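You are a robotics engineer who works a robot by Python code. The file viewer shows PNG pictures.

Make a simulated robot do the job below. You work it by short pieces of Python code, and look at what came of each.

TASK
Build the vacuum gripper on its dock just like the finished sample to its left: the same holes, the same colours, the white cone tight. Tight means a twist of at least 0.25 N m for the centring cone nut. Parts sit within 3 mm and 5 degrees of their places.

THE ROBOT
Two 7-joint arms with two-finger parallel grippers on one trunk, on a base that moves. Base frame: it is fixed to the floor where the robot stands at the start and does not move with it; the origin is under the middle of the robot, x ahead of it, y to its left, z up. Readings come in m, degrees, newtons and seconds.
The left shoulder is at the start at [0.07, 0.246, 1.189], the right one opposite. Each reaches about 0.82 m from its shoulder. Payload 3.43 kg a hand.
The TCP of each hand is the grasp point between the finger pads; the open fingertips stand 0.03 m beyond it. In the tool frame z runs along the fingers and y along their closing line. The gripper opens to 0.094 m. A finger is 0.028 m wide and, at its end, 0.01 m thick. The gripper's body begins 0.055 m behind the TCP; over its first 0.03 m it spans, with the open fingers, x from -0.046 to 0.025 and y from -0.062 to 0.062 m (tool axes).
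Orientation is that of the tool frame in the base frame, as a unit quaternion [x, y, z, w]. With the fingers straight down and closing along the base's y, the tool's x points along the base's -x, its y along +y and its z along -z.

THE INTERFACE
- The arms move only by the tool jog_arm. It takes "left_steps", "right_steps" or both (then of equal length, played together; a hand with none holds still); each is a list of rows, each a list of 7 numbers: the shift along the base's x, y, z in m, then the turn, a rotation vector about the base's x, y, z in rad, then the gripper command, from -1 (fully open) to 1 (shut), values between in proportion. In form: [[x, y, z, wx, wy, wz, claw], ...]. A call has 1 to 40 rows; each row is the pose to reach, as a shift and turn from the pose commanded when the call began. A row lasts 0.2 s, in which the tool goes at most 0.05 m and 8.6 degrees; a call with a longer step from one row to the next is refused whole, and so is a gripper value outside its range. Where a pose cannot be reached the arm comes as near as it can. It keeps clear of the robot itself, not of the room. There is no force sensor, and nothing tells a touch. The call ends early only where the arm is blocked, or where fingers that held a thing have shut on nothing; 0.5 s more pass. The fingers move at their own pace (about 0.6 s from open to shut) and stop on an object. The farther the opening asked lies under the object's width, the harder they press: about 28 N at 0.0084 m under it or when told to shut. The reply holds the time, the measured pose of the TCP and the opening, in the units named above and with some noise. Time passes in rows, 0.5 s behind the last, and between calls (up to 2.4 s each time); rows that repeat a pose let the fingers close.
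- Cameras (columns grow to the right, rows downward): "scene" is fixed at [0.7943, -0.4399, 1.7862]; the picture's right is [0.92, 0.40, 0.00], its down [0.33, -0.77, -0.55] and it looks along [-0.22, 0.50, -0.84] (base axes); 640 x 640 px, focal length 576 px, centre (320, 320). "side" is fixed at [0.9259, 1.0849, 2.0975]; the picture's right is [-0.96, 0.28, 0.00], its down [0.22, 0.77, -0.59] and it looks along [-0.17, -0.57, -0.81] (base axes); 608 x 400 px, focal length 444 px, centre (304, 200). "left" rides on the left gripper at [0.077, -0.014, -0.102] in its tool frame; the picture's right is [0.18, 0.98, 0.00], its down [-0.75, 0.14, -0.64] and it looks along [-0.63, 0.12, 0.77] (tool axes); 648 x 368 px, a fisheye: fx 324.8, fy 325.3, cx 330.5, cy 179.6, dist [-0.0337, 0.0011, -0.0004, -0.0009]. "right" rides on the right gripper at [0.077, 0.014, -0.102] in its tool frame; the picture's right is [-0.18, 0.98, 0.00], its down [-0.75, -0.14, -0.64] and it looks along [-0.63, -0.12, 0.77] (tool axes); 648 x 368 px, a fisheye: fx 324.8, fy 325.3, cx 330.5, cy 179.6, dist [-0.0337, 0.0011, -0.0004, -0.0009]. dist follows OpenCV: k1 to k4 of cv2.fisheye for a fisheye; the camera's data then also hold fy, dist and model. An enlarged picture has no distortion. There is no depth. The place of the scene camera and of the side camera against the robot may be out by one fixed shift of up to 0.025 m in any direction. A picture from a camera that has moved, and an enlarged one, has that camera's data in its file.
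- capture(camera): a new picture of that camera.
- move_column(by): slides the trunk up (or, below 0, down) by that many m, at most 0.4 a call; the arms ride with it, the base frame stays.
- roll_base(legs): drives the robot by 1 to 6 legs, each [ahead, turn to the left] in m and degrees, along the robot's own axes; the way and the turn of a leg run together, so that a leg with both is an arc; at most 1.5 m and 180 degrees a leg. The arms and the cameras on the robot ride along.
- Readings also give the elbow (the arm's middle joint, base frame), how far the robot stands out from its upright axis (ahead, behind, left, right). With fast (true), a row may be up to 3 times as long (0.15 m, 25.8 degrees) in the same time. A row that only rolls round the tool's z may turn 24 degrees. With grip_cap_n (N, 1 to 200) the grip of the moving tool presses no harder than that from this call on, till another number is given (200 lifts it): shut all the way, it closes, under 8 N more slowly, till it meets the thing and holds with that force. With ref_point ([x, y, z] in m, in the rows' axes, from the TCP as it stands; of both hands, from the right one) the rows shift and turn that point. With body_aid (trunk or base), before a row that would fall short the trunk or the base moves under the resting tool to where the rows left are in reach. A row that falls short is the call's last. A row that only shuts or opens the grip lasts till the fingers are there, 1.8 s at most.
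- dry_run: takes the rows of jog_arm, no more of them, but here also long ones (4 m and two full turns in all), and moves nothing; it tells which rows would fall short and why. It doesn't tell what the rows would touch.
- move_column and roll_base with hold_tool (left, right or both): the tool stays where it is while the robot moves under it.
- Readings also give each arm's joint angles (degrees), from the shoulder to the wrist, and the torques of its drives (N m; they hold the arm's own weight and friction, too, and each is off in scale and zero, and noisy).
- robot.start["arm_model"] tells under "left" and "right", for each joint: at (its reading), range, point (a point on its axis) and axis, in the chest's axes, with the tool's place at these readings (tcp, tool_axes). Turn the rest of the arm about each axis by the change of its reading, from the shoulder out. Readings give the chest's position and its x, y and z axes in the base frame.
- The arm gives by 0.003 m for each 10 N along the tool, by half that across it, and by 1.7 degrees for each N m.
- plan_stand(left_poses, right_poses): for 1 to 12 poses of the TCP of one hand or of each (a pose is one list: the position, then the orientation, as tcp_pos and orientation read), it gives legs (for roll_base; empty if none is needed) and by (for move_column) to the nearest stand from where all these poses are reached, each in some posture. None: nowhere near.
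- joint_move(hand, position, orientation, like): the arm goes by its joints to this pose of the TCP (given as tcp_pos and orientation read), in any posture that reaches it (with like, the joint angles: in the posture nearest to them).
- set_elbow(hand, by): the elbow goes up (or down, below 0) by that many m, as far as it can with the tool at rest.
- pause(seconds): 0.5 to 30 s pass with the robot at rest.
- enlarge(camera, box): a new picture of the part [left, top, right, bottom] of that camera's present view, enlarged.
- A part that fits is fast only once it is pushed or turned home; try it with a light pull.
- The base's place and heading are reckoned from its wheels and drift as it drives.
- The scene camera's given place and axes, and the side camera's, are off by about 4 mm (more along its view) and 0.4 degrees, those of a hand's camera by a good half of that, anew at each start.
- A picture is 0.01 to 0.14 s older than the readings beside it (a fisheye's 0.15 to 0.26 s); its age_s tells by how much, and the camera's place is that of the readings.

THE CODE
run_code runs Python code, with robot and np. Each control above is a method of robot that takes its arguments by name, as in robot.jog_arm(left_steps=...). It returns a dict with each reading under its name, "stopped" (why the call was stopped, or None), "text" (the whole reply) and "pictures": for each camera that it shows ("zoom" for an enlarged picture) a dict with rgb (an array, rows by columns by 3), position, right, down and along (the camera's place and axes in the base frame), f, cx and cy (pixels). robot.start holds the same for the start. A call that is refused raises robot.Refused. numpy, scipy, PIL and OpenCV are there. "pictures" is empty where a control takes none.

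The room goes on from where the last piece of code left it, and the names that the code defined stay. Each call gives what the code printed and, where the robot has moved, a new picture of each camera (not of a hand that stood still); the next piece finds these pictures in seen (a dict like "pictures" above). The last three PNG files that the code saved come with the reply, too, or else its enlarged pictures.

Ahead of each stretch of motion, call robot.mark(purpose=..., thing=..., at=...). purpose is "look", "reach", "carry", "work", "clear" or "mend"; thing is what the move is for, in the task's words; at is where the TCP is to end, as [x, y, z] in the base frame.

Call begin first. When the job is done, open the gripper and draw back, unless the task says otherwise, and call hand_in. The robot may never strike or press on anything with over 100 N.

Request:
begin()

```text
The code runs in /workdir/runs/start0.
time_s: 0.0
left_tcp_pos: [0.5209, 0.2129, 1.1497]
left_orientation: [0.0, 1.0, -0.001, 0.0]
left_width: 0.0939
left_joint angles: [155.4, 14.6, 18.1, 92.3, 1.5, -81.6, 42.8]
left_joint torques: [13.8, -0.78, 2.73, -5.9, -0.11, -0.02, -0.05]
left_elbow: [0.2117, 0.3117, 1.4357]
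right_tcp_pos: [0.3338, -0.1319, 1.2153]
right_orientation: [-0.001, 1.0, 0.0, 0.0]
right_width: 0.0943
right_joint angles: [168.7, 37.4, 49.1, 121.6, -2.5, -98.9, 87.1]
right_joint torques: [8.33, -1.36, 3.99, -6.21, 0.04, -0.03, 0.03]
right_elbow: [0.1372, -0.4052, 1.4233]
trunk travel left (down, up): [-0.769, 0.071]
robot x, y, heading: [-0.0011, -0.0003, -0.2]
stands out: [0.58, 0.272, 0.377, 0.48]
chest position: [-0.001, 0.0002, 1.1885]
chest axes: [[1.0, 0.0, -0.0001], [0.0, 1.0, 0.0], [0.0001, 0.0, 1.0]]
at 0 s; pictures: scene, right, left, side
```

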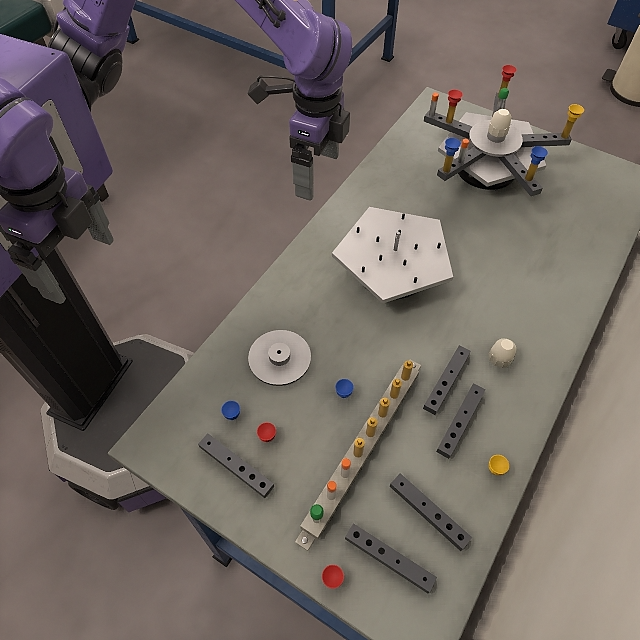

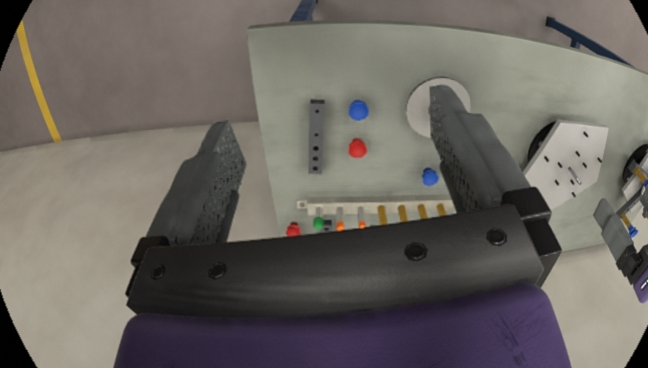

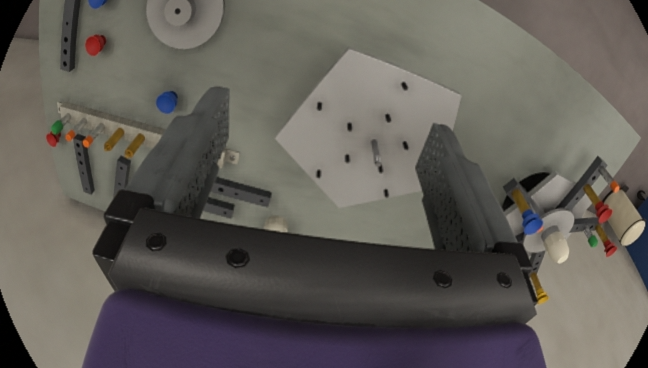

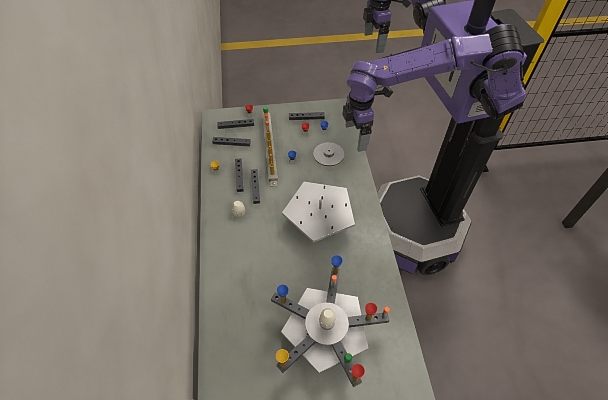

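```python
from PIL import Image
import json
print(robot.start.keys())
print(robot.start['arm_model'])
def save(p,name):
    Image.fromarray(p['rgb']).save(name)
Z={}
def zoom(cam,box,name=None):
    r=robot.enlarge(camera=cam,box=box)
    p=r['pictures']['zoom']
    if name: 
        save(p,name+'.png'); Z[name]=p
    return p
p=zoom('scene',[410,50,600,210],'s_sample')
print({k:v for k,v in p.items() if k!='rgb'},p['rgb'].shape)
p=zoom('side',[260,245,400,395],'d_sample')
print({k:v for k,v in p.items() if k!='rgb'},p['rgb'].shape)
p=zoom('scene',[320,185,470,315],'s_dock')
for c,p in robot.start['pictures'].items(): print(c,{k:v for k,v in p.items() if k!='rgb'})
```

```text
dict_keys(['stopped', 'text', 'time_s', 'left_tcp_pos', 'left_orientation', 'left_width', 'left_joint angles', 'left_joint torques', 'left_elbow', 'right_tcp_pos', 'right_orientation', 'right_width', 'right_joint angles', 'right_joint torques', 'right_elbow', 'trunk travel left (down, up)', 'robot x, y, heading', 'stands out', 'chest position', 'chest axes', 'pictures', 'arm_model'])
{'left': {'at': [155.43, 14.62, 18.09, 92.35, 1.49, -81.57, 42.79], 'range': [[-66.0, 170.0], [-23.0, 147.0], [-147.0, 147.0], [2.0, 144.0], [-164.0, 164.0], [-164.0, 164.0], [-172.0, 172.0]], 'point': [[0.0699, 0.1771, 0.0001], [0.0699, 0.2463, 0.0001], [0.1048, 0.2682, 0.0765], [0.2129, 0.3104, 0.2453], [0.3201, 0.2843, 0.2325], [0.5202, 0.2137, 0.1507], [0.5203, 0.2137, 0.0957]], 'axis': [[0.0, -1.0, 0.0], [-0.9095, 0.0, 0.4157], [-0.4023, -0.2523, -0.8801], [0.1827, 0.9198, -0.3472], [-0.8799, 0.3106, 0.3596], [-0.5884, -0.6355, 0.4999], [-0.0005, 0.0001, 1.0]], 'slides': [False, False, False, False, False, False, False], 'tcp': [0.5203, 0.2137, -0.0393], 'tool_axes': [[-1.0, -0.0001, -0.0005], [-0.0001, 1.0, -0.0001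], [0.0005, -0.0001, -1.0]]}, 'right': {'at': [168.72, 37.36, 49.15, 121.56, -2.53, -98.87, 87.13], 'range': [[-66.0, 170.0], [-23.0, 147.0], [-147.0, 147.0], [2.0, 144.0], [-164.0, 164.0], [-164.0, 164.0], [-172.0, 172.0]], 'point': [[0.0699, -0.1771, 0.0001], [0.0699, -0.2463, 0.0001], [0.0834, -0.299, 0.0678], [0.1365, -0.4041, 0.2353], [0.2098, -0.3213, 0.2458], [0.333, -0.1325, 0.2154], [0.333, -0.1325, 0.1604]], 'axis': [[0.0, -1.0, 0.0], [0.9807, 0.0, -0.1954], [0.1554, -0.6068, 0.7795], [-0.6642, 0.5199, 0.5371], [0.5417, 0.8299, -0.1334], [0.8653, -0.0424, -0.4995], [0.0008, 0.0008, -1.0]], 'slides': [False, False, False, False, False, False, False], 'tcp': [0.3331, -0.1324, 0.0254], 'tool_axes': [[-1.0, -0.0005, -0.0008], [-0.0005, 1.0, 0.0008], [0.0008, 0.0008, -1.0]]}}
{'position': array([ 0.7943, -0.4399,  1.7862]), 'right': array([0.9167, 0.3995, 0.    ]), 'down': array([ 0.3342, -0.7668, -0.5481]), 'along': array([-0.2189,  0.5024, -0.8364]), 'f': 1939.4, 'cx': -303.2, 'cy': 960.0, 'age_s': 0.104} (640, 640, 3)
{'position': array([0.9259, 1.0849, 2.0975]), 'right': array([-0.9604,  0.2785,  0.    ]), 'down': array([ 0.2242,  0.7731, -0.5933]), 'along': array([-0.1653, -0.5698, -0.805 ]), 'f': 1185.4, 'cx': 234.7, 'cy': -120.0, 'age_s': 0.091} (400, 608, 3)
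scene {'position': array([ 0.7943, -0.4399,  1.7862]), 'right': array([0.9167, 0.3995, 0.    ]), 'down': array([ 0.3342, -0.7668, -0.5481]), 'along': array([-0.2189,  0.5024, -0.8364]), 'f': 575.8, 'cx': 320.0, 'cy': 320.0, 'age_s': 0.104}
right {'position': array([ 0.2557, -0.1185,  1.3178]), 'right': array([1.844e-01, 9.829e-01, 6.000e-04]), 'down': array([ 0.7544, -0.1419,  0.6408]), 'along': array([ 0.6299, -0.1177, -0.7676]), 'f': 324.8, 'cx': 330.5, 'cy': 179.6, 'fy': 325.3, 'dist': array([-0.0337,  0.0011, -0.0004, -0.0009]), 'model': 'fisheye', 'age_s': 0.2}
left {'position': array([0.4438, 0.1982, 1.2529]), 'right': array([-1.840e-01,  9.829e-01,  7.000e-04]), 'down': array([0.7522, 0.1403, 0.6438]), 'along': array([ 0.6327,  0.119 , -0.7652]), 'f': 324.8, 'cx': 330.5, 'cy': 179.6, 'fy': 325.3, 'dist': array([-0.0337,  0.0011, -0.0004, -0.0009]), 'model': 'fisheye', 'age_s': 0.231}
side {'position': array([0.9259, 1.0849, 2.0975]), 'right': array([-0.9604,  0.2785,  0.    ]), 'down': array([ 0.2242,  0.7731, -0.5933]), 'along': array([-0.1653, -0.5698, -0.805 ]), 'f': 444.5, 'cx': 304.0, 'cy': 200.0, 'age_s': 0.091}
at 0 s; pictures: s_sample.png, d_sample.png, s_dock.png
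```

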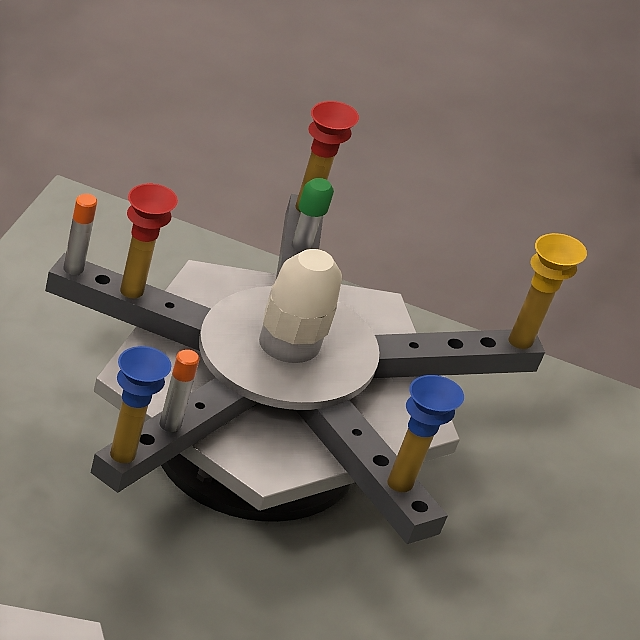

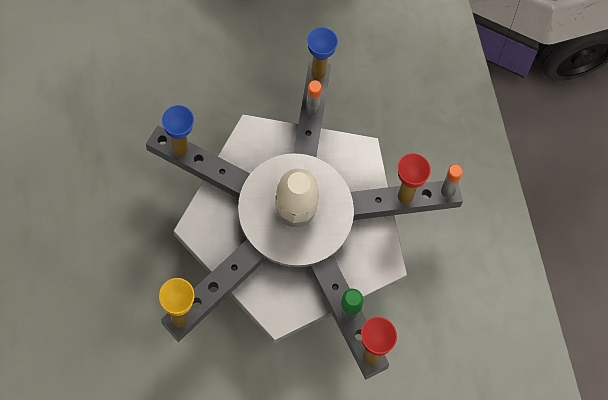

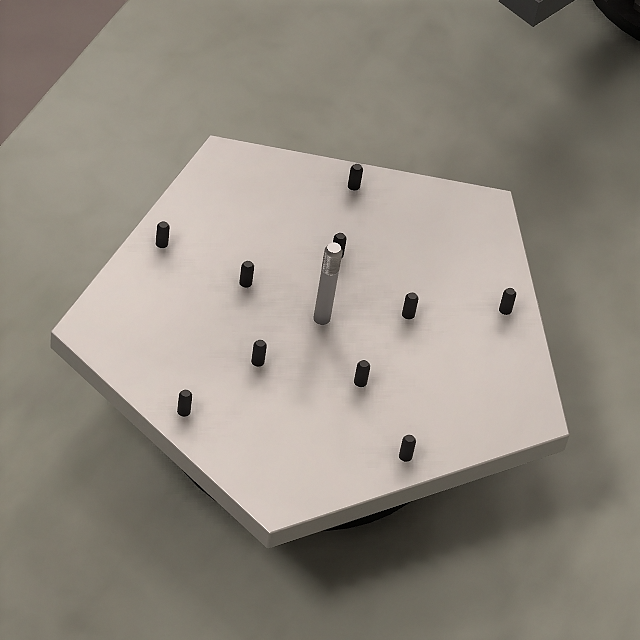

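```python
p=zoom('scene',[180,315,370,505],'s_a')
p=zoom('scene',[350,320,540,510],'s_b')
p=zoom('scene',[285,430,485,630],'s_c')
```

```text
at 0 s; pictures: s_a.png, s_b.png, s_c.png
```

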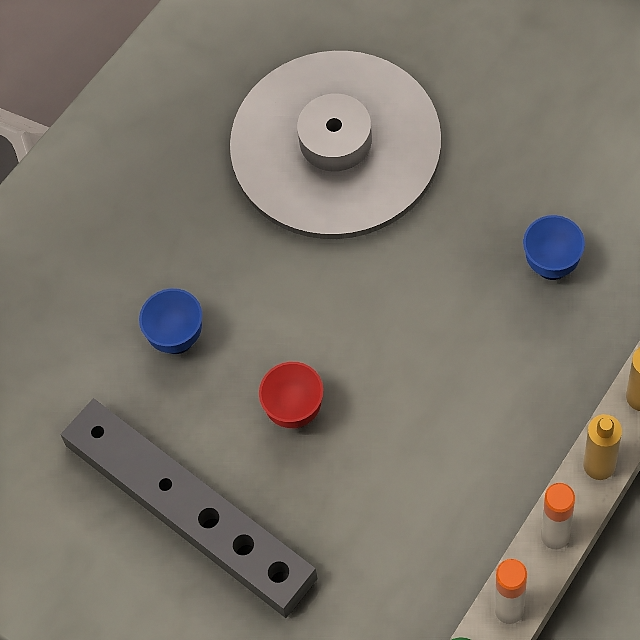

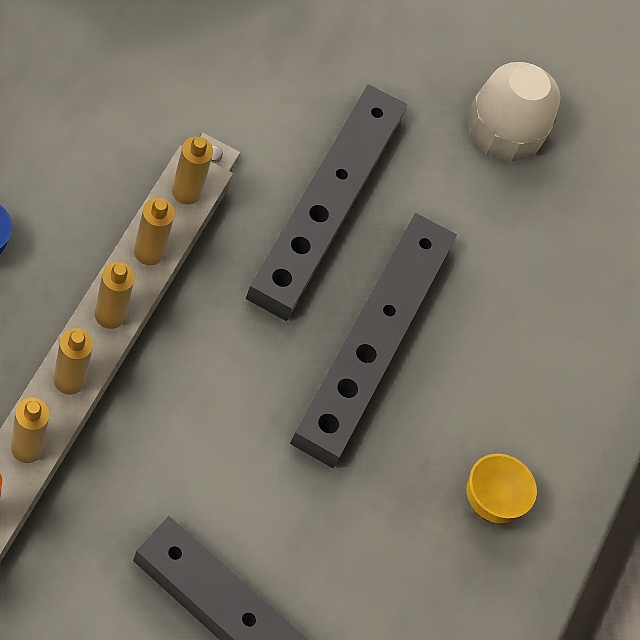

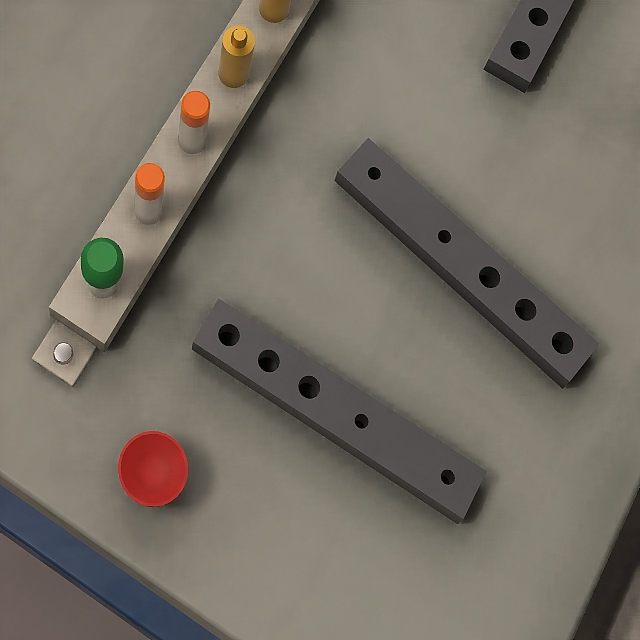

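```python
p=zoom('side',[200,95,302,162],'d_a')
p=zoom('side',[255,100,357,167],'d_b')
p=zoom('side',[205,150,307,220],'d_c')
```

```text
at 0 s; pictures: d_a.png, d_b.png, d_c.png
```

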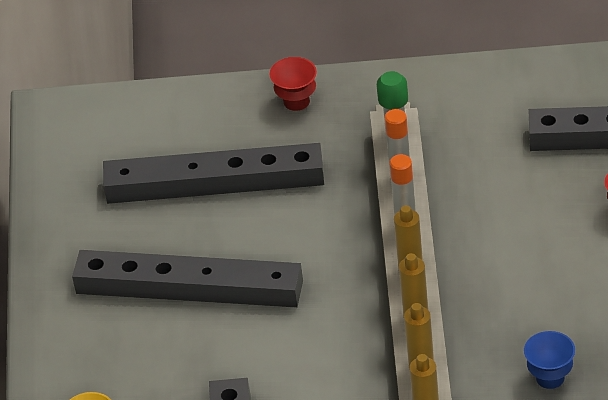

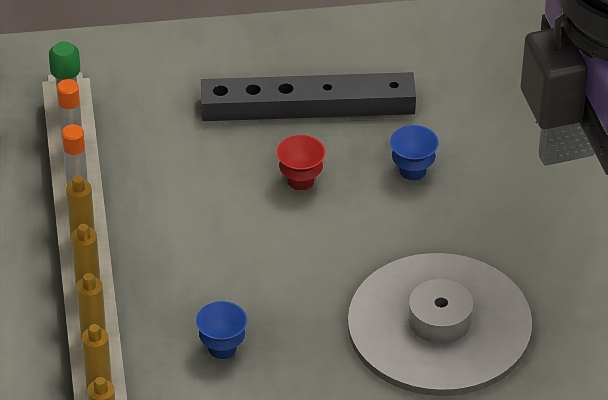

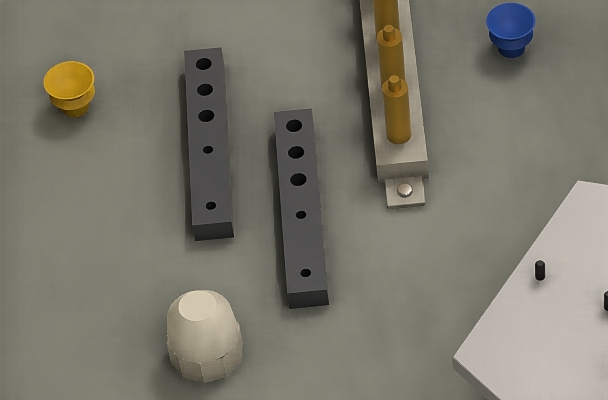

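```python
p=zoom('left',[260,40,480,215],'l_dock'); print({k:v for k,v in p.items() if k!='rgb'},p['rgb'].shape)
p=zoom('right',[280,70,480,240],'r_a'); print({k:v for k,v in p.items() if k!='rgb'},p['rgb'].shape)
p=zoom('side',[268,175,370,245],'d_dock')
```

```text
{'position': array([0.4438, 0.1982, 1.2529]), 'right': array([-1.840e-01,  9.829e-01,  7.000e-04]), 'down': array([0.7522, 0.1403, 0.6438]), 'along': array([ 0.6327,  0.119 , -0.7652]), 'f': 830.7, 'cx': 197.3, 'cy': 484.4, 'age_s': 0.231} (648, 648, 3)
{'position': array([ 0.2557, -0.1185,  1.3178]), 'right': array([1.844e-01, 9.829e-01, 6.000e-04]), 'down': array([ 0.7544, -0.1419,  0.6408]), 'along': array([ 0.6299, -0.1177, -0.7676]), 'f': 940.6, 'cx': 154.1, 'cy': 408.3, 'age_s': 0.2} (648, 648, 3)
at 0 s; pictures: l_dock.png, r_a.png, d_dock.png
```

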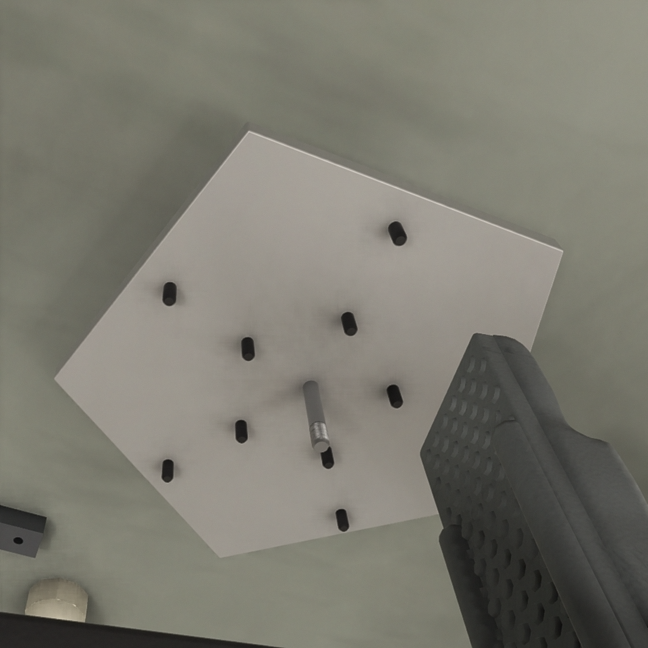

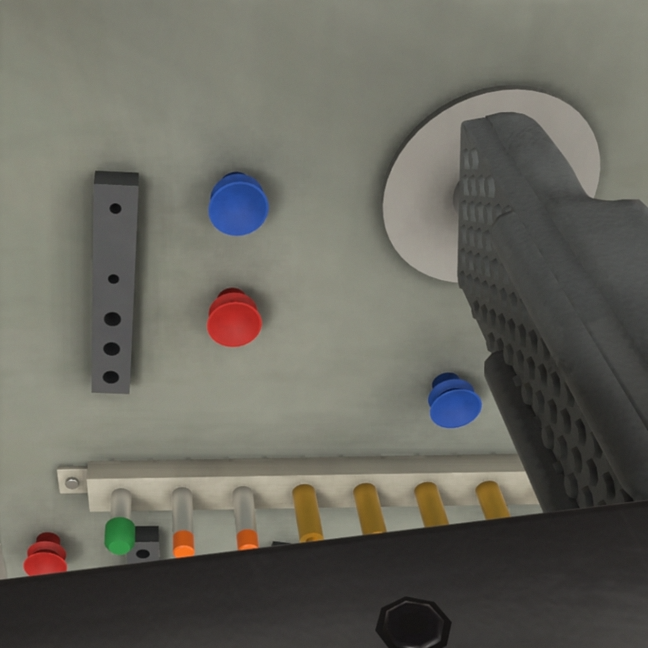

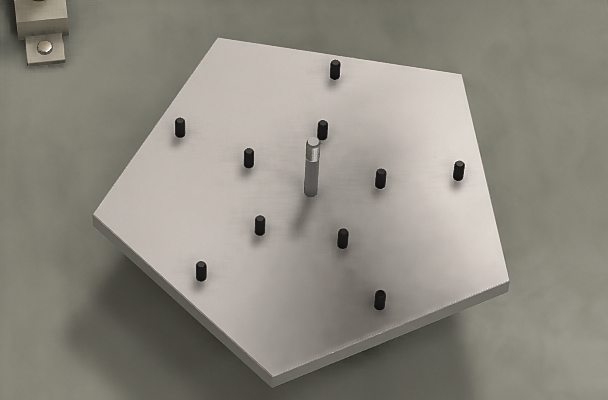

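```python
p=zoom('left',[490,150,648,310],'l_sample'); print({k:v for k,v in p.items() if k!='rgb'},p['rgb'].shape)
p=zoom('scene',[418,80,524,186],'s_sample1')
p=zoom('scene',[484,95,590,201],'s_sample2')
```

```text
{'position': array([0.4438, 0.1982, 1.2529]), 'right': array([-1.840e-01,  9.829e-01,  7.000e-04]), 'down': array([0.7522, 0.1403, 0.6438]), 'along': array([ 0.6327,  0.119 , -0.7652]), 'f': 502.7, 'cx': -272.6, 'cy': 172.9, 'age_s': 0.231} (648, 648, 3)
at 0 s; pictures: l_sample.png, s_sample1.png, s_sample2.png
```

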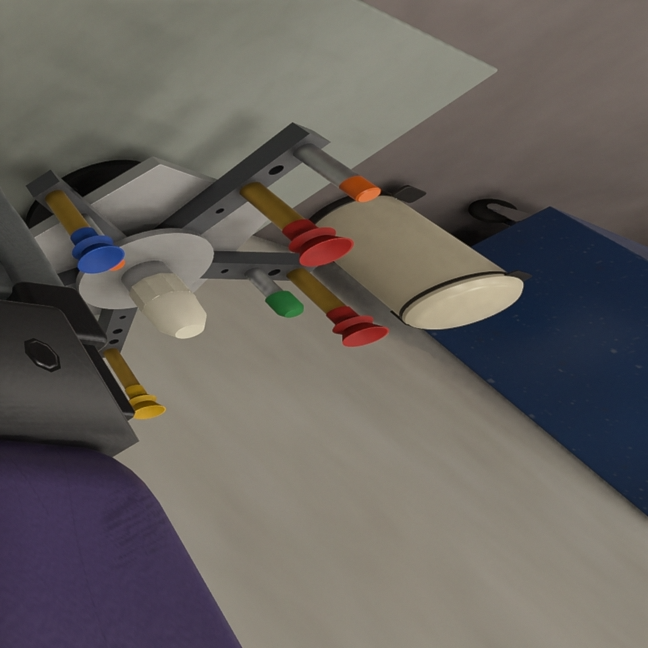

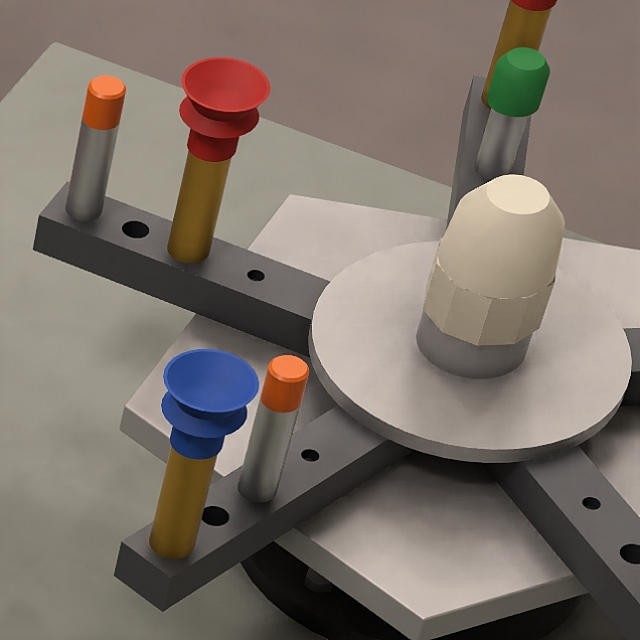

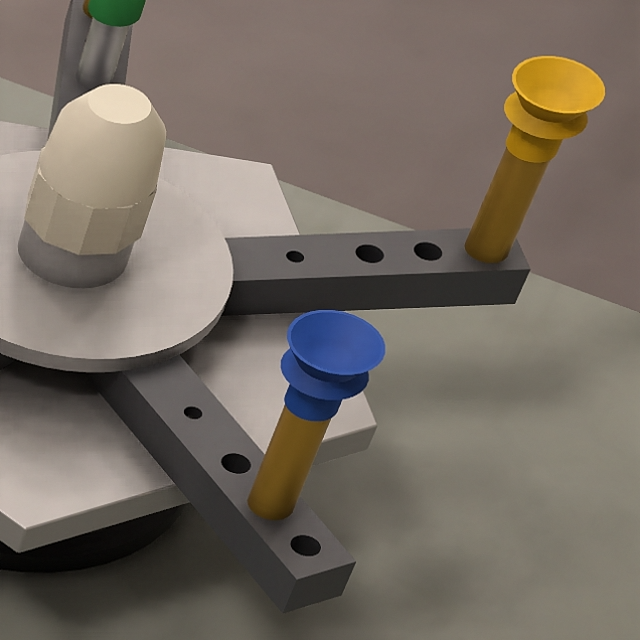

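```python
import cv2
from scipy.spatial.transform import Rotation as Rot
from scipy.optimize import least_squares
np.set_printoptions(precision=4,suppress=True,linewidth=160)
def camR(p): return np.stack([p['right'],p['down'],p['along']],1)
def ray0(p,uv):
    d=np.array([(uv[0]-p['cx'])/p['f'],(uv[1]-p['cy'])/p['f'],1.]); d=camR(p)@d
    return np.array(p['position']),d/np.linalg.norm(d)
def tri(rays):
    A=np.zeros((3,3));b=np.zeros(3)
    for o,d in rays:
        M=np.eye(3)-np.outer(d,d);A+=M;b+=M@o
    X=np.linalg.solve(A,b)
    return X,[round(1000*np.linalg.norm((np.eye(3)-np.outer(d,d))@(X-o)),1) for o,d in rays]
O={'A':{'s_dock':(211,136),'d_dock':(509,282),'l_dock':(563,251)},
'B':{'s_dock':(511,191),'d_dock':(272,377)},
'C':{'s_dock':(568,434),'d_dock':(93,215),'l_dock':(220,557)},
'D':{'s_dock':(269,533),'d_dock':(219,38),'l_dock':(55,378)},
'E':{'s_dock':(51,333),'d_dock':(461,73),'l_dock':(249,131)},
'stud':{'s_dock':(334,247),'d_dock':(313,142),'l_dock':(321,446)},
'b0h0':{'s_a':(97,432),'d_b':(394,85),'r_a':(115,209)},
'b0h4':{'s_a':(278,572),'d_b':(220,90),'r_a':(110,377)},
'disc':{'s_a':(334,125),'d_b':(441,302)},
'cone':{'s_b':(529,81),'d_c':(197,306)},
'scone':{'s_sample':(316,260),'d_sample':(299,182)},
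}
for k,v in O.items():
    print(k,tri([ray0(Z[n],uv) for n,uv in v.items() if n[0] in 'sd']), tri([ray0(Z[n],uv) for n,uv in v.items()]))
```

```text
A (array([0.5507, 0.3833, 0.9126]), [np.float64(3.0), np.float64(3.0)]) (array([0.5559, 0.3813, 0.9172]), [np.float64(7.2), np.float64(4.6), np.float64(8.6)])
B (array([0.6956, 0.4063, 0.9135]), [np.float64(3.1), np.float64(3.1)]) (array([0.6956, 0.4063, 0.9135]), [np.float64(3.1), np.float64(3.1)])
C (array([0.7621, 0.2758, 0.9134]), [np.float64(3.0), np.float64(3.0)]) (array([0.7643, 0.2742, 0.9182]), [np.float64(5.2), np.float64(4.2), np.float64(5.3)])
D (array([0.6579, 0.1717, 0.9131]), [np.float64(2.6), np.float64(2.6)]) (array([0.661 , 0.1718, 0.9184]), [np.float64(5.8), np.float64(3.4), np.float64(5.7)])
E (array([0.5277, 0.2369, 0.9135]), [np.float64(2.9), np.float64(2.9)]) (array([0.5327, 0.2368, 0.9186]), [np.float64(7.2), np.float64(3.7), np.float64(7.7)])
stud (array([0.639 , 0.2951, 0.9623]), [np.float64(3.0), np.float64(3.0)]) (array([0.6422, 0.293 , 0.9668]), [np.float64(5.5), np.float64(4.6), np.float64(6.2)])
b0h0 (array([ 0.4823, -0.1864,  0.8591]), [np.float64(3.1), np.float64(3.1)]) (array([ 0.4849, -0.1845,  0.8632]), [np.float64(5.2), np.float64(2.8), np.float64(3.5)])
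b0h4 (array([ 0.5971, -0.2135,  0.8597]), [np.float64(3.0), np.float64(3.0)]) (array([ 0.5982, -0.2119,  0.862 ]), [np.float64(4.2), np.float64(2.5), np.float64(2.2)])
disc (array([0.5158, 0.0175, 0.8657]), [np.float64(3.0), np.float64(3.0)]) (array([0.5158, 0.0175, 0.8657]), [np.float64(3.0), np.float64(3.0)])
cone (array([0.894 , 0.1842, 0.8924]), [np.float64(3.1), np.float64(3.1)]) (array([0.894 , 0.1842, 0.8924]), [np.float64(3.1), np.float64(3.1)])
scone (array([0.7394, 0.6746, 1.0008]), [np.float64(2.7), np.float64(2.7)]) (array([0.7394, 0.6746, 1.0008]), [np.float64(2.7), np.float64(2.7)])
at 0 s; pictures: none, as the robot has not moved
```

```python
from scipy.ndimage import map_coordinates, gaussian_filter, gaussian_filter1d
def proj0(p,X):
    X=np.atleast_2d(X); c=(X-p['position'])@camR(p)
    if p.get('model')=='fisheye':
        r=np.hypot(c[:,0],c[:,1]); th=np.arctan2(r,c[:,2]); k=p['dist']
        td=th*(1+k[0]*th**2+k[1]*th**4+k[2]*th**6+k[3]*th**8); s=td/np.maximum(r,1e-12)
        return np.stack([p['f']*c[:,0]*s+p['cx'],p['fy']*c[:,1]*s+p['cy']],1)
    return np.stack([p['f']*c[:,0]/c[:,2]+p['cx'],p['f']*c[:,1]/c[:,2]+p['cy']],1)
def onplane(p,uv,z):
    o,d=ray0(p,uv); return o+d*(z-o[2])/d[2]
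S=robot.start['pictures']
bars_px={0:('s_a',[(97,432),(165,484),(208,518),(243,545),(278,572)]),
1:('s_b',[(377,112),(341,174),(318,213),(300,245),(282,278)]),
2:('s_b',[(425,243),(389,310),(366,353),(347,388),(328,423)]),
3:('s_c',[(374,173),(444,236),(489,277),(525,309),(562,343)]),
4:('s_c',[(448,477),(361,421),(309,387),(268,361),(228,335)])}
for b,(n,l) in bars_px.items():
    P=np.array([onplane(Z[n],uv,0.8594) for uv in l]); print(b,P[0],P[4],np.linalg.norm(P-P[0],axis=1),np.degrees(np.arctan2(*(P[4]-P[0])[[1,0]])))
for uv in [(355,168),(340,237),(508,292),(411,296),(408,439),(362,364),(184,394),(259,344),(162,226),(247,265)]:
    P=onplane(Z['s_dock'],uv,0.925); c=onplane(Z['s_dock'],(322,319),0.9132); print(P,np.linalg.norm((P-c)[:2]),np.degrees(np.arctan2(*(P-c)[[1,0]])))
print([onplane(S['scene'],uv,0.843) for uv in [(109,451),(430,87),(639,163),(463,639)]])
p=zoom('scene',[0,280,330,610],'s_base')
p=zoom('side',[330,0,608,290],'d_base')
p=zoom('right',[490,90,648,240],'r_dock')
```

```text
0 [ 0.479  -0.1862  0.8594] [ 0.5939 -0.2132  0.8594] [0.     0.0453 0.0736 0.096  0.118 ] -13.207869247310827
1 [0.8225 0.1544 0.8594] [0.8045 0.0376 0.8594] [0.     0.0457 0.0737 0.0959 0.1181] -98.74056714110732
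2 [0.8677 0.0871 0.8594] [ 0.8494 -0.0293  0.8594] [0.     0.0454 0.0735 0.0959 0.1178] -98.92539382789168
3 [ 0.8005 -0.1218  0.8594] [ 0.9107 -0.1638  0.8594] [0.     0.0452 0.0735 0.0955 0.118 ] -20.892997745887303
4 [ 0.8787 -0.2429  0.8594] [ 0.7617 -0.2247  0.8594] [0.     0.0457 0.0738 0.0961 0.1184] 171.18358774405849
[0.6214 0.3803 0.925 ] 0.08597587078689517 99.80342667680445
[0.6293 0.336  0.925 ] 0.04098570923628189 99.48124778286856
[0.7111 0.335  0.925 ] 0.08476917301239716 27.702444786755763
[0.671  0.3149 0.925 ] 0.03996507358478716 28.915866032066184
[0.6958 0.2359 0.925 ] 0.08447829295956838 -44.98473098751197
[0.6634 0.268  0.925 ] 0.03890433200365765 -45.22296793195179
[0.5963 0.22   0.925 ] 0.08542465174528038 -117.74306351043147
[0.6169 0.2604 0.925 ] 0.04005154946545125 -118.44695919794913
[0.5506 0.3092 0.925 ] 0.08648760915079078 170.9359031881539
[0.5955 0.3025 0.925 ] 0.04109758002856042 170.34110495195878
[array([ 0.3244, -0.2617,  0.843 ]), array([0.5196, 0.9244, 0.843 ]), array([1.0659, 0.8409, 0.843 ]), array([ 0.9547, -0.2936,  0.843 ])]
at 0 s; pictures: s_base.png, d_base.png, r_dock.png
```

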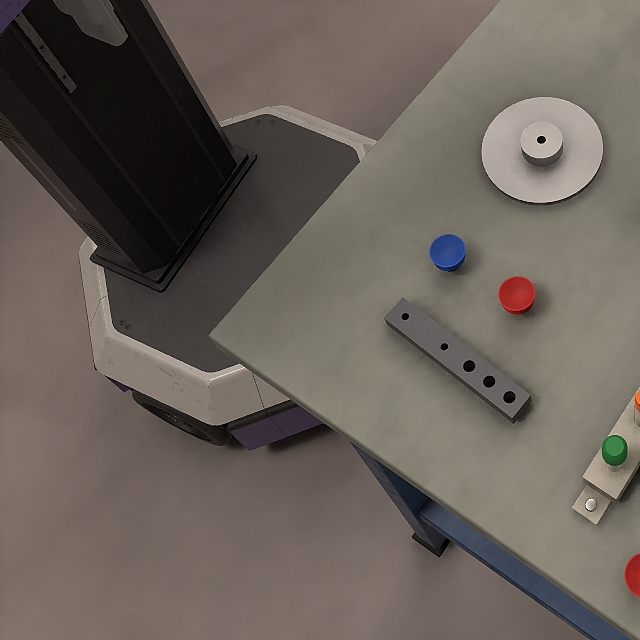

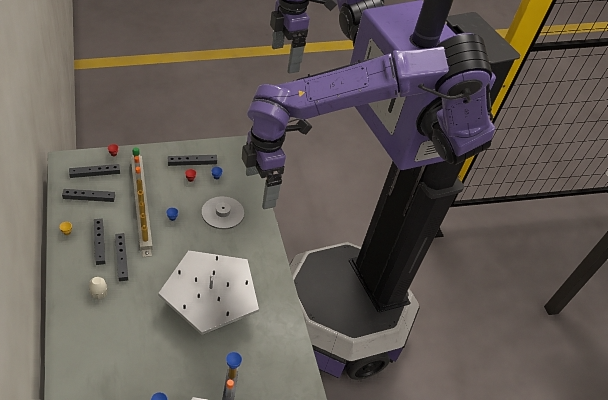

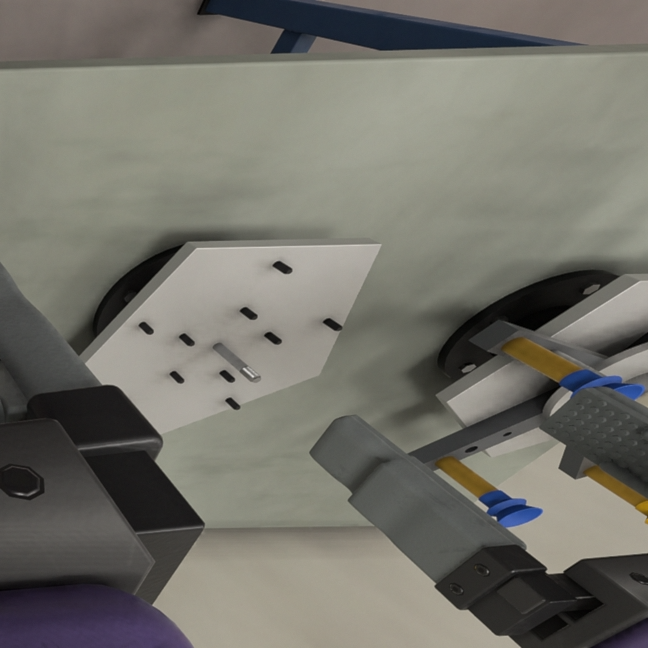

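```python
SZ={'scene':(640,640),'side':(608,400),'left':(648,368),'right':(648,368)}
def zoom_at(cam,X,half=None,name=None,base=None):
    base=base or (S[cam] if cam in('scene','side') else robot.capture(camera=cam)['pictures'][cam])
    u,v=proj0(base,X)[0]; W,H=SZ[cam]
    hw,hh={'scene':(53,53),'side':(51,34)}.get(cam,(54,54)) if half is None else (half,half if cam!='side' else half*400/608)
    u=np.clip(u,hw,W-hw); v=np.clip(v,hh,H-hh)
    p=zoom(cam,[int(round(u-hw)),int(round(v-hh)),int(round(u+hw)),int(round(v+hh))],name); p['cam']=cam
    return p
def gray(p):
    if '_g' not in p: p['_g']=gaussian_filter(p['rgb'].astype(float).mean(2),0.7)
    return p['_g']
def samp(p,X,proj=None):
    uv=(proj or proj0)(p,X.reshape(-1,3))
    return map_coordinates(gray(p),[uv[:,1]-0.5,uv[:,0]-0.5],order=1,mode='nearest').reshape(X.shape[:-1])
def find_hole(p,X,r,search=0.004,proj=None):
    # dark disc on the plane z=X[2]; returns centre on the plane, radius, rms
    X=np.array(X,float); res=0.0002; n=int((search+r*1.6)/res)
    g=np.arange(-n,n+1)*res; G=np.stack(np.meshgrid(g,g,indexing='ij'),-1)
    I=samp(p,np.concatenate([G+X[:2],np.full(G.shape[:2]+(1,),X[2])],-1),proj).astype(np.float32)
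    m=int(r*1.5/res); gg=np.arange(-m,m+1)*res; rr=np.hypot(*np.meshgrid(gg,gg))
    a=(rr<r*0.95)&(rr>r*0.4); b=(rr>r*1.1)&(rr<r*1.45)
    K=(b/b.sum()-a/a.sum()).astype(np.float32)
    C=cv2.matchTemplate(np.log(I+10),K,cv2.TM_CCORR); i,j=np.unravel_index(C.argmax(),C.shape)
    c=X[:2]+np.array([g[i+m],g[j+m]]); R=r
    th=np.linspace(0,2*np.pi,72,endpoint=False); U=np.stack([np.cos(th),np.sin(th)],1)
    for it in range(3):
        rs=np.linspace(R*0.65,R*1.35,57)
        Q=c+U[:,None,:]*rs[None,:,None]
        pr=samp(p,np.concatenate([Q,np.full(Q.shape[:2]+(1,),X[2])],-1),proj)
        d=gaussian_filter1d(pr,2.0,axis=1,order=1,mode='nearest'); k=d.argmax(1)
        E=c+U*rs[k][:,None]
        s=least_squares(lambda x:(np.linalg.norm(E-x[:2],axis=1)-x[2])*1e3,[*c,R],loss='cauchy',f_scale=0.15,x_scale=1e-3)
        c=s.x[:2];R=s.x[2]
    return np.array([*c,X[2]]),R,np.median(np.abs(s.fun))
HS=np.array([0,0.045,0.073,0.095,0.117]); HR=[0.0033,0.0033,0.0052,0.0052,0.0052]
OBS=[]  # (pic, name, uv, sigma_px)
barX={b:np.array([onplane(Z[n],uv,0.8594) for uv in l]) for b,(n,l) in bars_px.items()}
for b,P in barX.items():
    for cam,off in (('scene',[0,0,0]),('side',[0.006,0,0])):
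        p=zoom_at(cam,P[[0,4]].mean(0)+off)
        for h in range(5):
            c,R,e=find_hole(p,P[h]+off,HR[h],0.003)
            print(b,cam,h,c,round(R*2e3,2),round(e,3))
            OBS.append((p,f'b{b}h{h}',proj0(p,c)[0],0.5))
Z['r_a']['cam']='right'
p=zoom_at('right',barX[0][[0,4]].mean(0)+[0.008,0,0.005],name='r_b0')
p=zoom('left',[30,0,150,120],'l_b0'); p['cam']='left'
p=zoom('left',[50,110,290,230],'l_b1'); p['cam']='left'
```

```text
0 scene 0 [ 0.4793 -0.186   0.8594] 6.56 0.04
0 scene 1 [ 0.5234 -0.1964  0.8594] 6.53 0.037
0 scene 2 [ 0.5509 -0.2029  0.8594] 10.38 0.005
0 scene 3 [ 0.5725 -0.2079  0.8594] 10.36 0.003
0 scene 4 [ 0.5941 -0.213   0.8594] 10.38 0.005
0 side 0 [ 0.4858 -0.1851  0.8594] 6.0 0.12
0 side 1 [ 0.5297 -0.1956  0.8594] 6.13 0.078
0 side 2 [ 0.5571 -0.2022  0.8594] 9.96 0.065
0 side 3 [ 0.5786 -0.2074  0.8594] 9.95 0.062
0 side 4 [ 0.6    -0.2125  0.8594] 9.98 0.064
1 scene 0 [0.8226 0.1539 0.8594] 6.48 0.039
1 scene 1 [0.8156 0.1093 0.8594] 6.53 0.042
1 scene 2 [0.8113 0.0815 0.8594] 10.32 0.011
1 scene 3 [0.8078 0.0596 0.8594] 10.31 0.003
1 scene 4 [0.8045 0.0378 0.8594] 10.33 0.003
1 side 0 [0.8282 0.1531 0.8594] 6.24 0.076
1 side 1 [0.8211 0.1084 0.8594] 6.22 0.076
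1 side 2 [0.8168 0.0807 0.8594] 9.96 0.064
1 side 3 [0.8133 0.0588 0.8594] 9.97 0.063
1 side 4 [0.8099 0.037  0.8594] 10.13 0.066
2 scene 0 [0.8679 0.0869 0.8594] 6.53 0.04
2 scene 1 [0.8609 0.0422 0.8594] 6.5 0.041
2 scene 2 [0.8565 0.0143 0.8594] 10.34 0.003
2 scene 3 [ 0.8531 -0.0075  0.8594] 10.31 0.01
2 scene 4 [ 0.8497 -0.0294  0.8594] 10.32 0.003
2 side 0 [0.8734 0.0859 0.8594] 6.17 0.077
2 side 1 [0.8663 0.0412 0.8594] 6.21 0.073
2 side 2 [0.8619 0.0134 0.8594] 10.11 0.063
2 side 3 [ 0.8584 -0.0085  0.8594] 10.07 0.063
2 side 4 [ 0.855  -0.0302  0.8594] 10.03 0.093
3 scene 0 [ 0.8007 -0.1218  0.8594] 6.56 0.04
3 scene 1 [ 0.8431 -0.1379  0.8594] 6.54 0.038
3 scene 2 [ 0.8695 -0.1479  0.8594] 10.35 0.004
3 scene 3 [ 0.8902 -0.1557  0.8594] 10.34 0.002
3 scene 4 [ 0.9109 -0.1636  0.8594] 10.37 0.003
3 side 0 [ 0.8059 -0.1224  0.8594] 6.16 0.085
3 side 1 [ 0.8482 -0.1386  0.8594] 6.12 0.075
3 side 2 [ 0.8744 -0.1487  0.8594] 10.03 0.114
3 side 3 [ 0.8951 -0.1566  0.8594] 10.06 0.065
3 side 4 [ 0.9158 -0.1645  0.8594] 10.05 0.065
4 scene 0 [ 0.8786 -0.2429  0.8594] 6.54 0.039
4 scene 1 [ 0.8338 -0.2358  0.8594] 6.56 0.04
4 scene 2 [ 0.8059 -0.2314  0.8594] 10.36 0.003
4 scene 3 [ 0.784  -0.2279  0.8594] 10.37 0.002
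4 scene 4 [ 0.7621 -0.2245  0.8594] 10.36 0.003
4 side 0 [ 0.8834 -0.2434  0.8594] 6.27 0.084
4 side 1 [ 0.8388 -0.2362  0.8594] 6.12 0.083
4 side 2 [ 0.8109 -0.2317  0.8594] 10.06 0.059
4 side 3 [ 0.7891 -0.2282  0.8594] 10.06 0.074
4 side 4 [ 0.7673 -0.2245  0.8594] 9.91 0.079
at 0 s; pictures: r_b0.png, l_b0.png, l_b1.png
```

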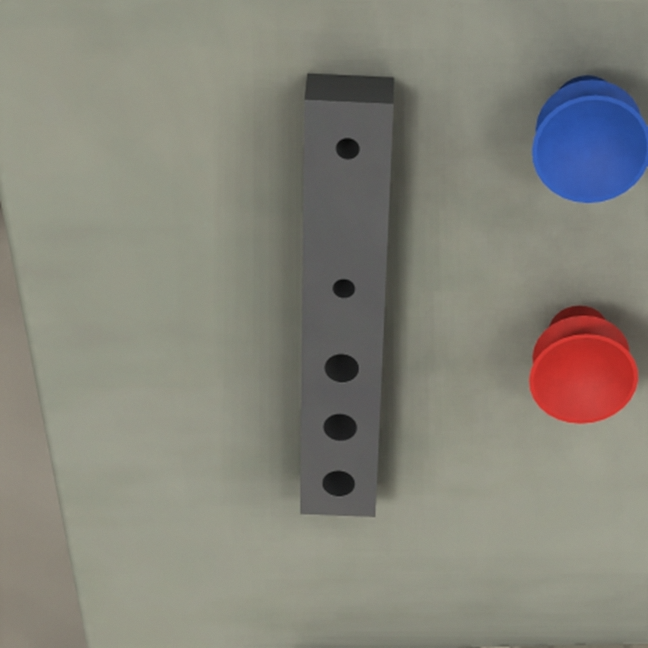

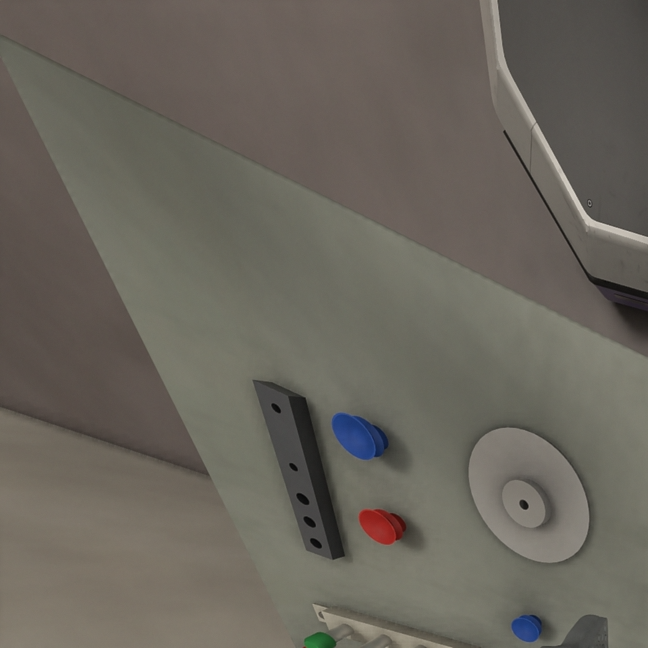

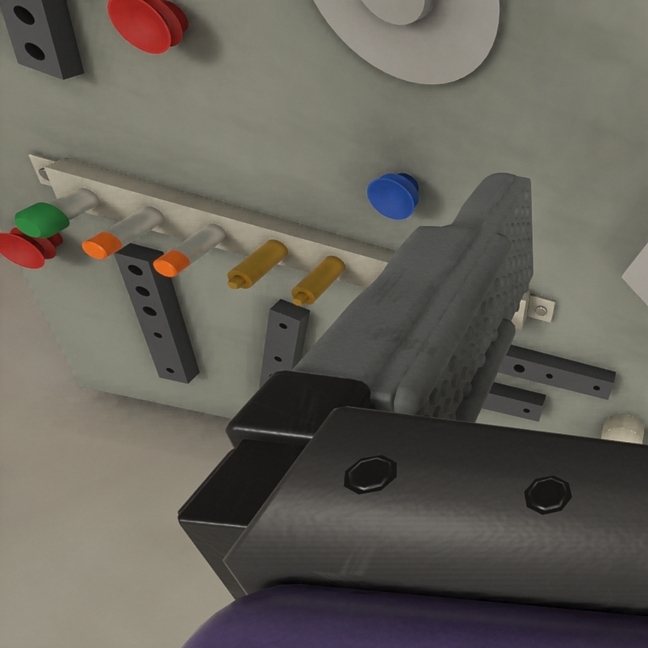

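```python
for n in Z: Z[n]['cam']={'s':'scene','d':'side','l':'left','r':'right'}[n[0]]
def add_hole(p,name,uv,r,z=0.865,sig=0.5):
    c,R,e=find_hole(p,onplane(p,uv,z),r,0.0012); print(name,p['cam'],c,round(R*2e3,2),round(e,3)); OBS.append((p,name,proj0(p,c)[0],sig))
for h,uv in enumerate([(347,148),(343,288),(341,368),(340,427),(338,483)]): add_hole(Z['r_b0'],f'b0h{h}',uv,HR[h])
for h,uv in enumerate([(276,408),(293,467),(302,498),(309,522),(316,543)]): add_hole(Z['l_b0'],f'b0h{h}',uv,HR[h])
for nm,uv in {'b4h4':(135,270),'b4h3':(143,291),'b4h2':(150,311),'b4h1':(158,335),'b4h0':(170,370),'b3h0':(283,326),'b1h0':(597,388),'b1h1':(549,376),'b2h0':(527,411)}.items(): add_hole(Z['l_b1'],nm,uv,HR[int(nm[-1])])
for n,uv in {'s_a':(334,125),'d_b':(441,302),'l_b0':(523,505)}.items(): add_hole(Z[n],'disc',uv,0.0043,0.872)
def fit_edge(p,A,B,w=4,t0=0.08,t1=0.92,n=60):
    A=np.array(A,float);B=np.array(B,float);d=(B-A)/np.linalg.norm(B-A);nn=np.array([-d[1],d[0]])
    t=np.linspace(t0,t1,n);s=np.linspace(-w,w,int(w*10)+1)
    Q=A+(B-A)*t[:,None,None]+nn*s[None,:,None]
    pr=map_coordinates(gray(p),[Q[...,1]-0.5,Q[...,0]-0.5],order=1,mode='nearest')
    g=np.abs(gaussian_filter1d(pr,3,axis=1,order=1,mode='nearest')); k=s[g.argmax(1)]
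    r=least_squares(lambda x:x[0]+x[1]*t-k,[np.median(k),0],loss='cauchy',f_scale=0.3)
    return A+nn*r.x[0],B+nn*(r.x[0]+r.x[1]),np.median(np.abs(r.fun))
def inter(l1,l2):
    h=lambda q:np.array([*q,1.]); x=np.cross(np.cross(h(l1[0]),h(l1[1])),np.cross(h(l2[0]),h(l2[1]))); return x[:2]/x[2]
for n in ('s_dock','d_dock'):
    cs=[O[k][n] for k in 'ABCDE']; L=[fit_edge(Z[n],cs[i],cs[(i+1)%5]) for i in range(5)]
    for i,k in enumerate('ABCDE'):
        uv=inter(L[i-1],L[i]); print(n,k,uv,L[i][2]); OBS.append((Z[n],k,uv,1.0))
p=Z['l_dock']; L=[fit_edge(p,(220,557),(55,378)),fit_edge(p,(55,378),(249,131)),fit_edge(p,(249,131),(563,251)),fit_edge(p,(563,251),(531,345)),fit_edge(p,(435,516),(220,557))]
for k,i in zip('CDEA',range(4)):
    uv=inter(L[i-1],L[i]); print(k,uv); OBS.append((p,k,uv,1.0))
p=Z['r_dock']; L=[fit_edge(p,(82,356),(190,248),3),fit_edge(p,(190,248),(381,244),3),fit_edge(p,(381,244),(322,376),3),fit_edge(p,(322,376),(165,431),3)]
for k,i in zip('EAB',range(1,4)):
    uv=inter(L[i-1],L[i]); print(k,uv); OBS.append((p,k,uv,1.0))
# sample's holes
sh={'s0h1':((200,405),(308,133)),'s0h3':((147,439),None),'s1h1':((357,432),(222,171)),'s1h2':((381,460),(199,158)),'s1h4':((419,506),(162,140)),
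's2h1':((413,345),(234,267)),'s2h2':((455,344),(213,287)),'s2h3':((487,342),None),'s4h1':((169,305),(378,200)),'s4h3':((102,279),(426,194)),'s3h1':(None,(335,287))}
for nm,(a,b) in sh.items():
    if a: add_hole(Z['s_sample'],nm,a,HR[int(nm[-1])],0.935)
    if b: add_hole(Z['d_sample'],nm,b,HR[int(nm[-1])],0.935)
```

```text
b0h0 right [ 0.4871 -0.1827  0.865 ] 6.24 0.038
b0h1 right [ 0.5298 -0.193   0.865 ] 6.21 0.035
b0h2 right [ 0.5563 -0.1993  0.865 ] 9.9 0.006
b0h3 right [ 0.5771 -0.2043  0.865 ] 9.91 0.005
b0h4 right [ 0.5978 -0.2093  0.865 ] 9.86 0.004
b0h0 left [ 0.495  -0.1742  0.865 ] 5.86 0.149
b0h1 left [ 0.5377 -0.1845  0.865 ] 5.85 0.219
b0h2 left [ 0.5642 -0.191   0.865 ] 9.59 0.174
b0h3 left [ 0.5852 -0.196   0.865 ] 9.53 0.122
b0h4 left [ 0.6059 -0.2009  0.865 ] 9.52 0.239
b4h4 left [ 0.7688 -0.2135  0.865 ] 9.6 0.159
b4h3 left [ 0.7901 -0.2169  0.865 ] 9.67 0.128
b4h2 left [ 0.8114 -0.2205  0.865 ] 9.54 0.175
b4h1 left [ 0.8386 -0.2249  0.865 ] 5.76 0.254
b4h0 left [ 0.8819 -0.2321  0.865 ] 5.77 0.235
b3h0 left [ 0.8077 -0.1148  0.865 ] 5.87 0.167
b1h0 left [0.8329 0.1537 0.865 ] 5.5 0.241
b1h1 left [0.8254 0.1097 0.865 ] 5.77 0.24
b2h0 left [0.8763 0.0877 0.865 ] 5.74 0.311
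disc scene [0.5145 0.0149 0.872 ] 8.51 0.092
disc side [0.521 0.024 0.872] 8.27 0.099
disc left [0.528  0.0231 0.872 ] 7.86 0.144
s_dock A [210.448  135.4207] 0.08123896640269862
s_dock B [510.8126 191.3823] 0.06621943106778208
s_dock C [568.8696 434.2388] 0.04722684428027679
s_dock D [269.2092 532.8671] 0.055567722980865486
s_dock E [ 51.2104 331.6446] 0.07247864205072685
d_dock A [509.5036 280.8932] 0.10504420637155204
d_dock B [273.5691 377.1983] 0.06733052624258906
d_dock C [ 93.0453 214.1049] 0.057054039455428474
d_dock D [217.8251  37.5249] 0.08713714482636384
d_dock E [461.5607  74.2635] 0.06748075863195599
C [219.9584 557.9413]
D [ 53.6413 378.7715]
E [248.698  130.0533]
A [564.0058 250.5294]
E [186.282  248.1042]
A [382.0874 243.907 ]
B [319.4476 375.207 ]
s0h1 scene [0.6984 0.5935 0.935 ] 6.27 0.077
s0h1 side [0.705  0.6015 0.935 ] 6.26 0.137
s0h3 scene [0.6759 0.5491 0.935 ] 10.0 0.074
s1h1 scene [0.797 0.609 0.935] 6.25 0.041
s1h1 side [0.8037 0.6171 0.935 ] 6.08 0.141
s1h2 scene [0.8168 0.5894 0.935 ] 10.05 0.067
s1h2 side [0.8235 0.5972 0.935 ] 9.57 0.179
s1h4 scene [0.848  0.5584 0.935 ] 10.0 0.062
s1h4 side [0.8544 0.566  0.935 ] 9.54 0.169
s2h1 scene [0.8124 0.7073 0.935 ] 6.28 0.084
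s2h1 side [0.8192 0.7159 0.935 ] 6.3 0.109
s2h2 scene [0.8373 0.7199 0.935 ] 10.04 0.094
s2h2 side [0.8442 0.7285 0.935 ] 10.03 0.072
s2h3 scene [0.8569 0.7299 0.935 ] 10.08 0.119
s4h1 scene [0.6528 0.6821 0.935 ] 6.13 0.088
s4h1 side [0.6596 0.6907 0.935 ] 6.21 0.115
s4h3 scene [0.6036 0.6899 0.935 ] 10.0 0.094
s4h3 side [0.61   0.6984 0.935 ] 9.56 0.167
s3h1 side [0.7302 0.7613 0.935 ] 6.29 0.09
at 0 s; pictures: none, as the robot has not moved
```

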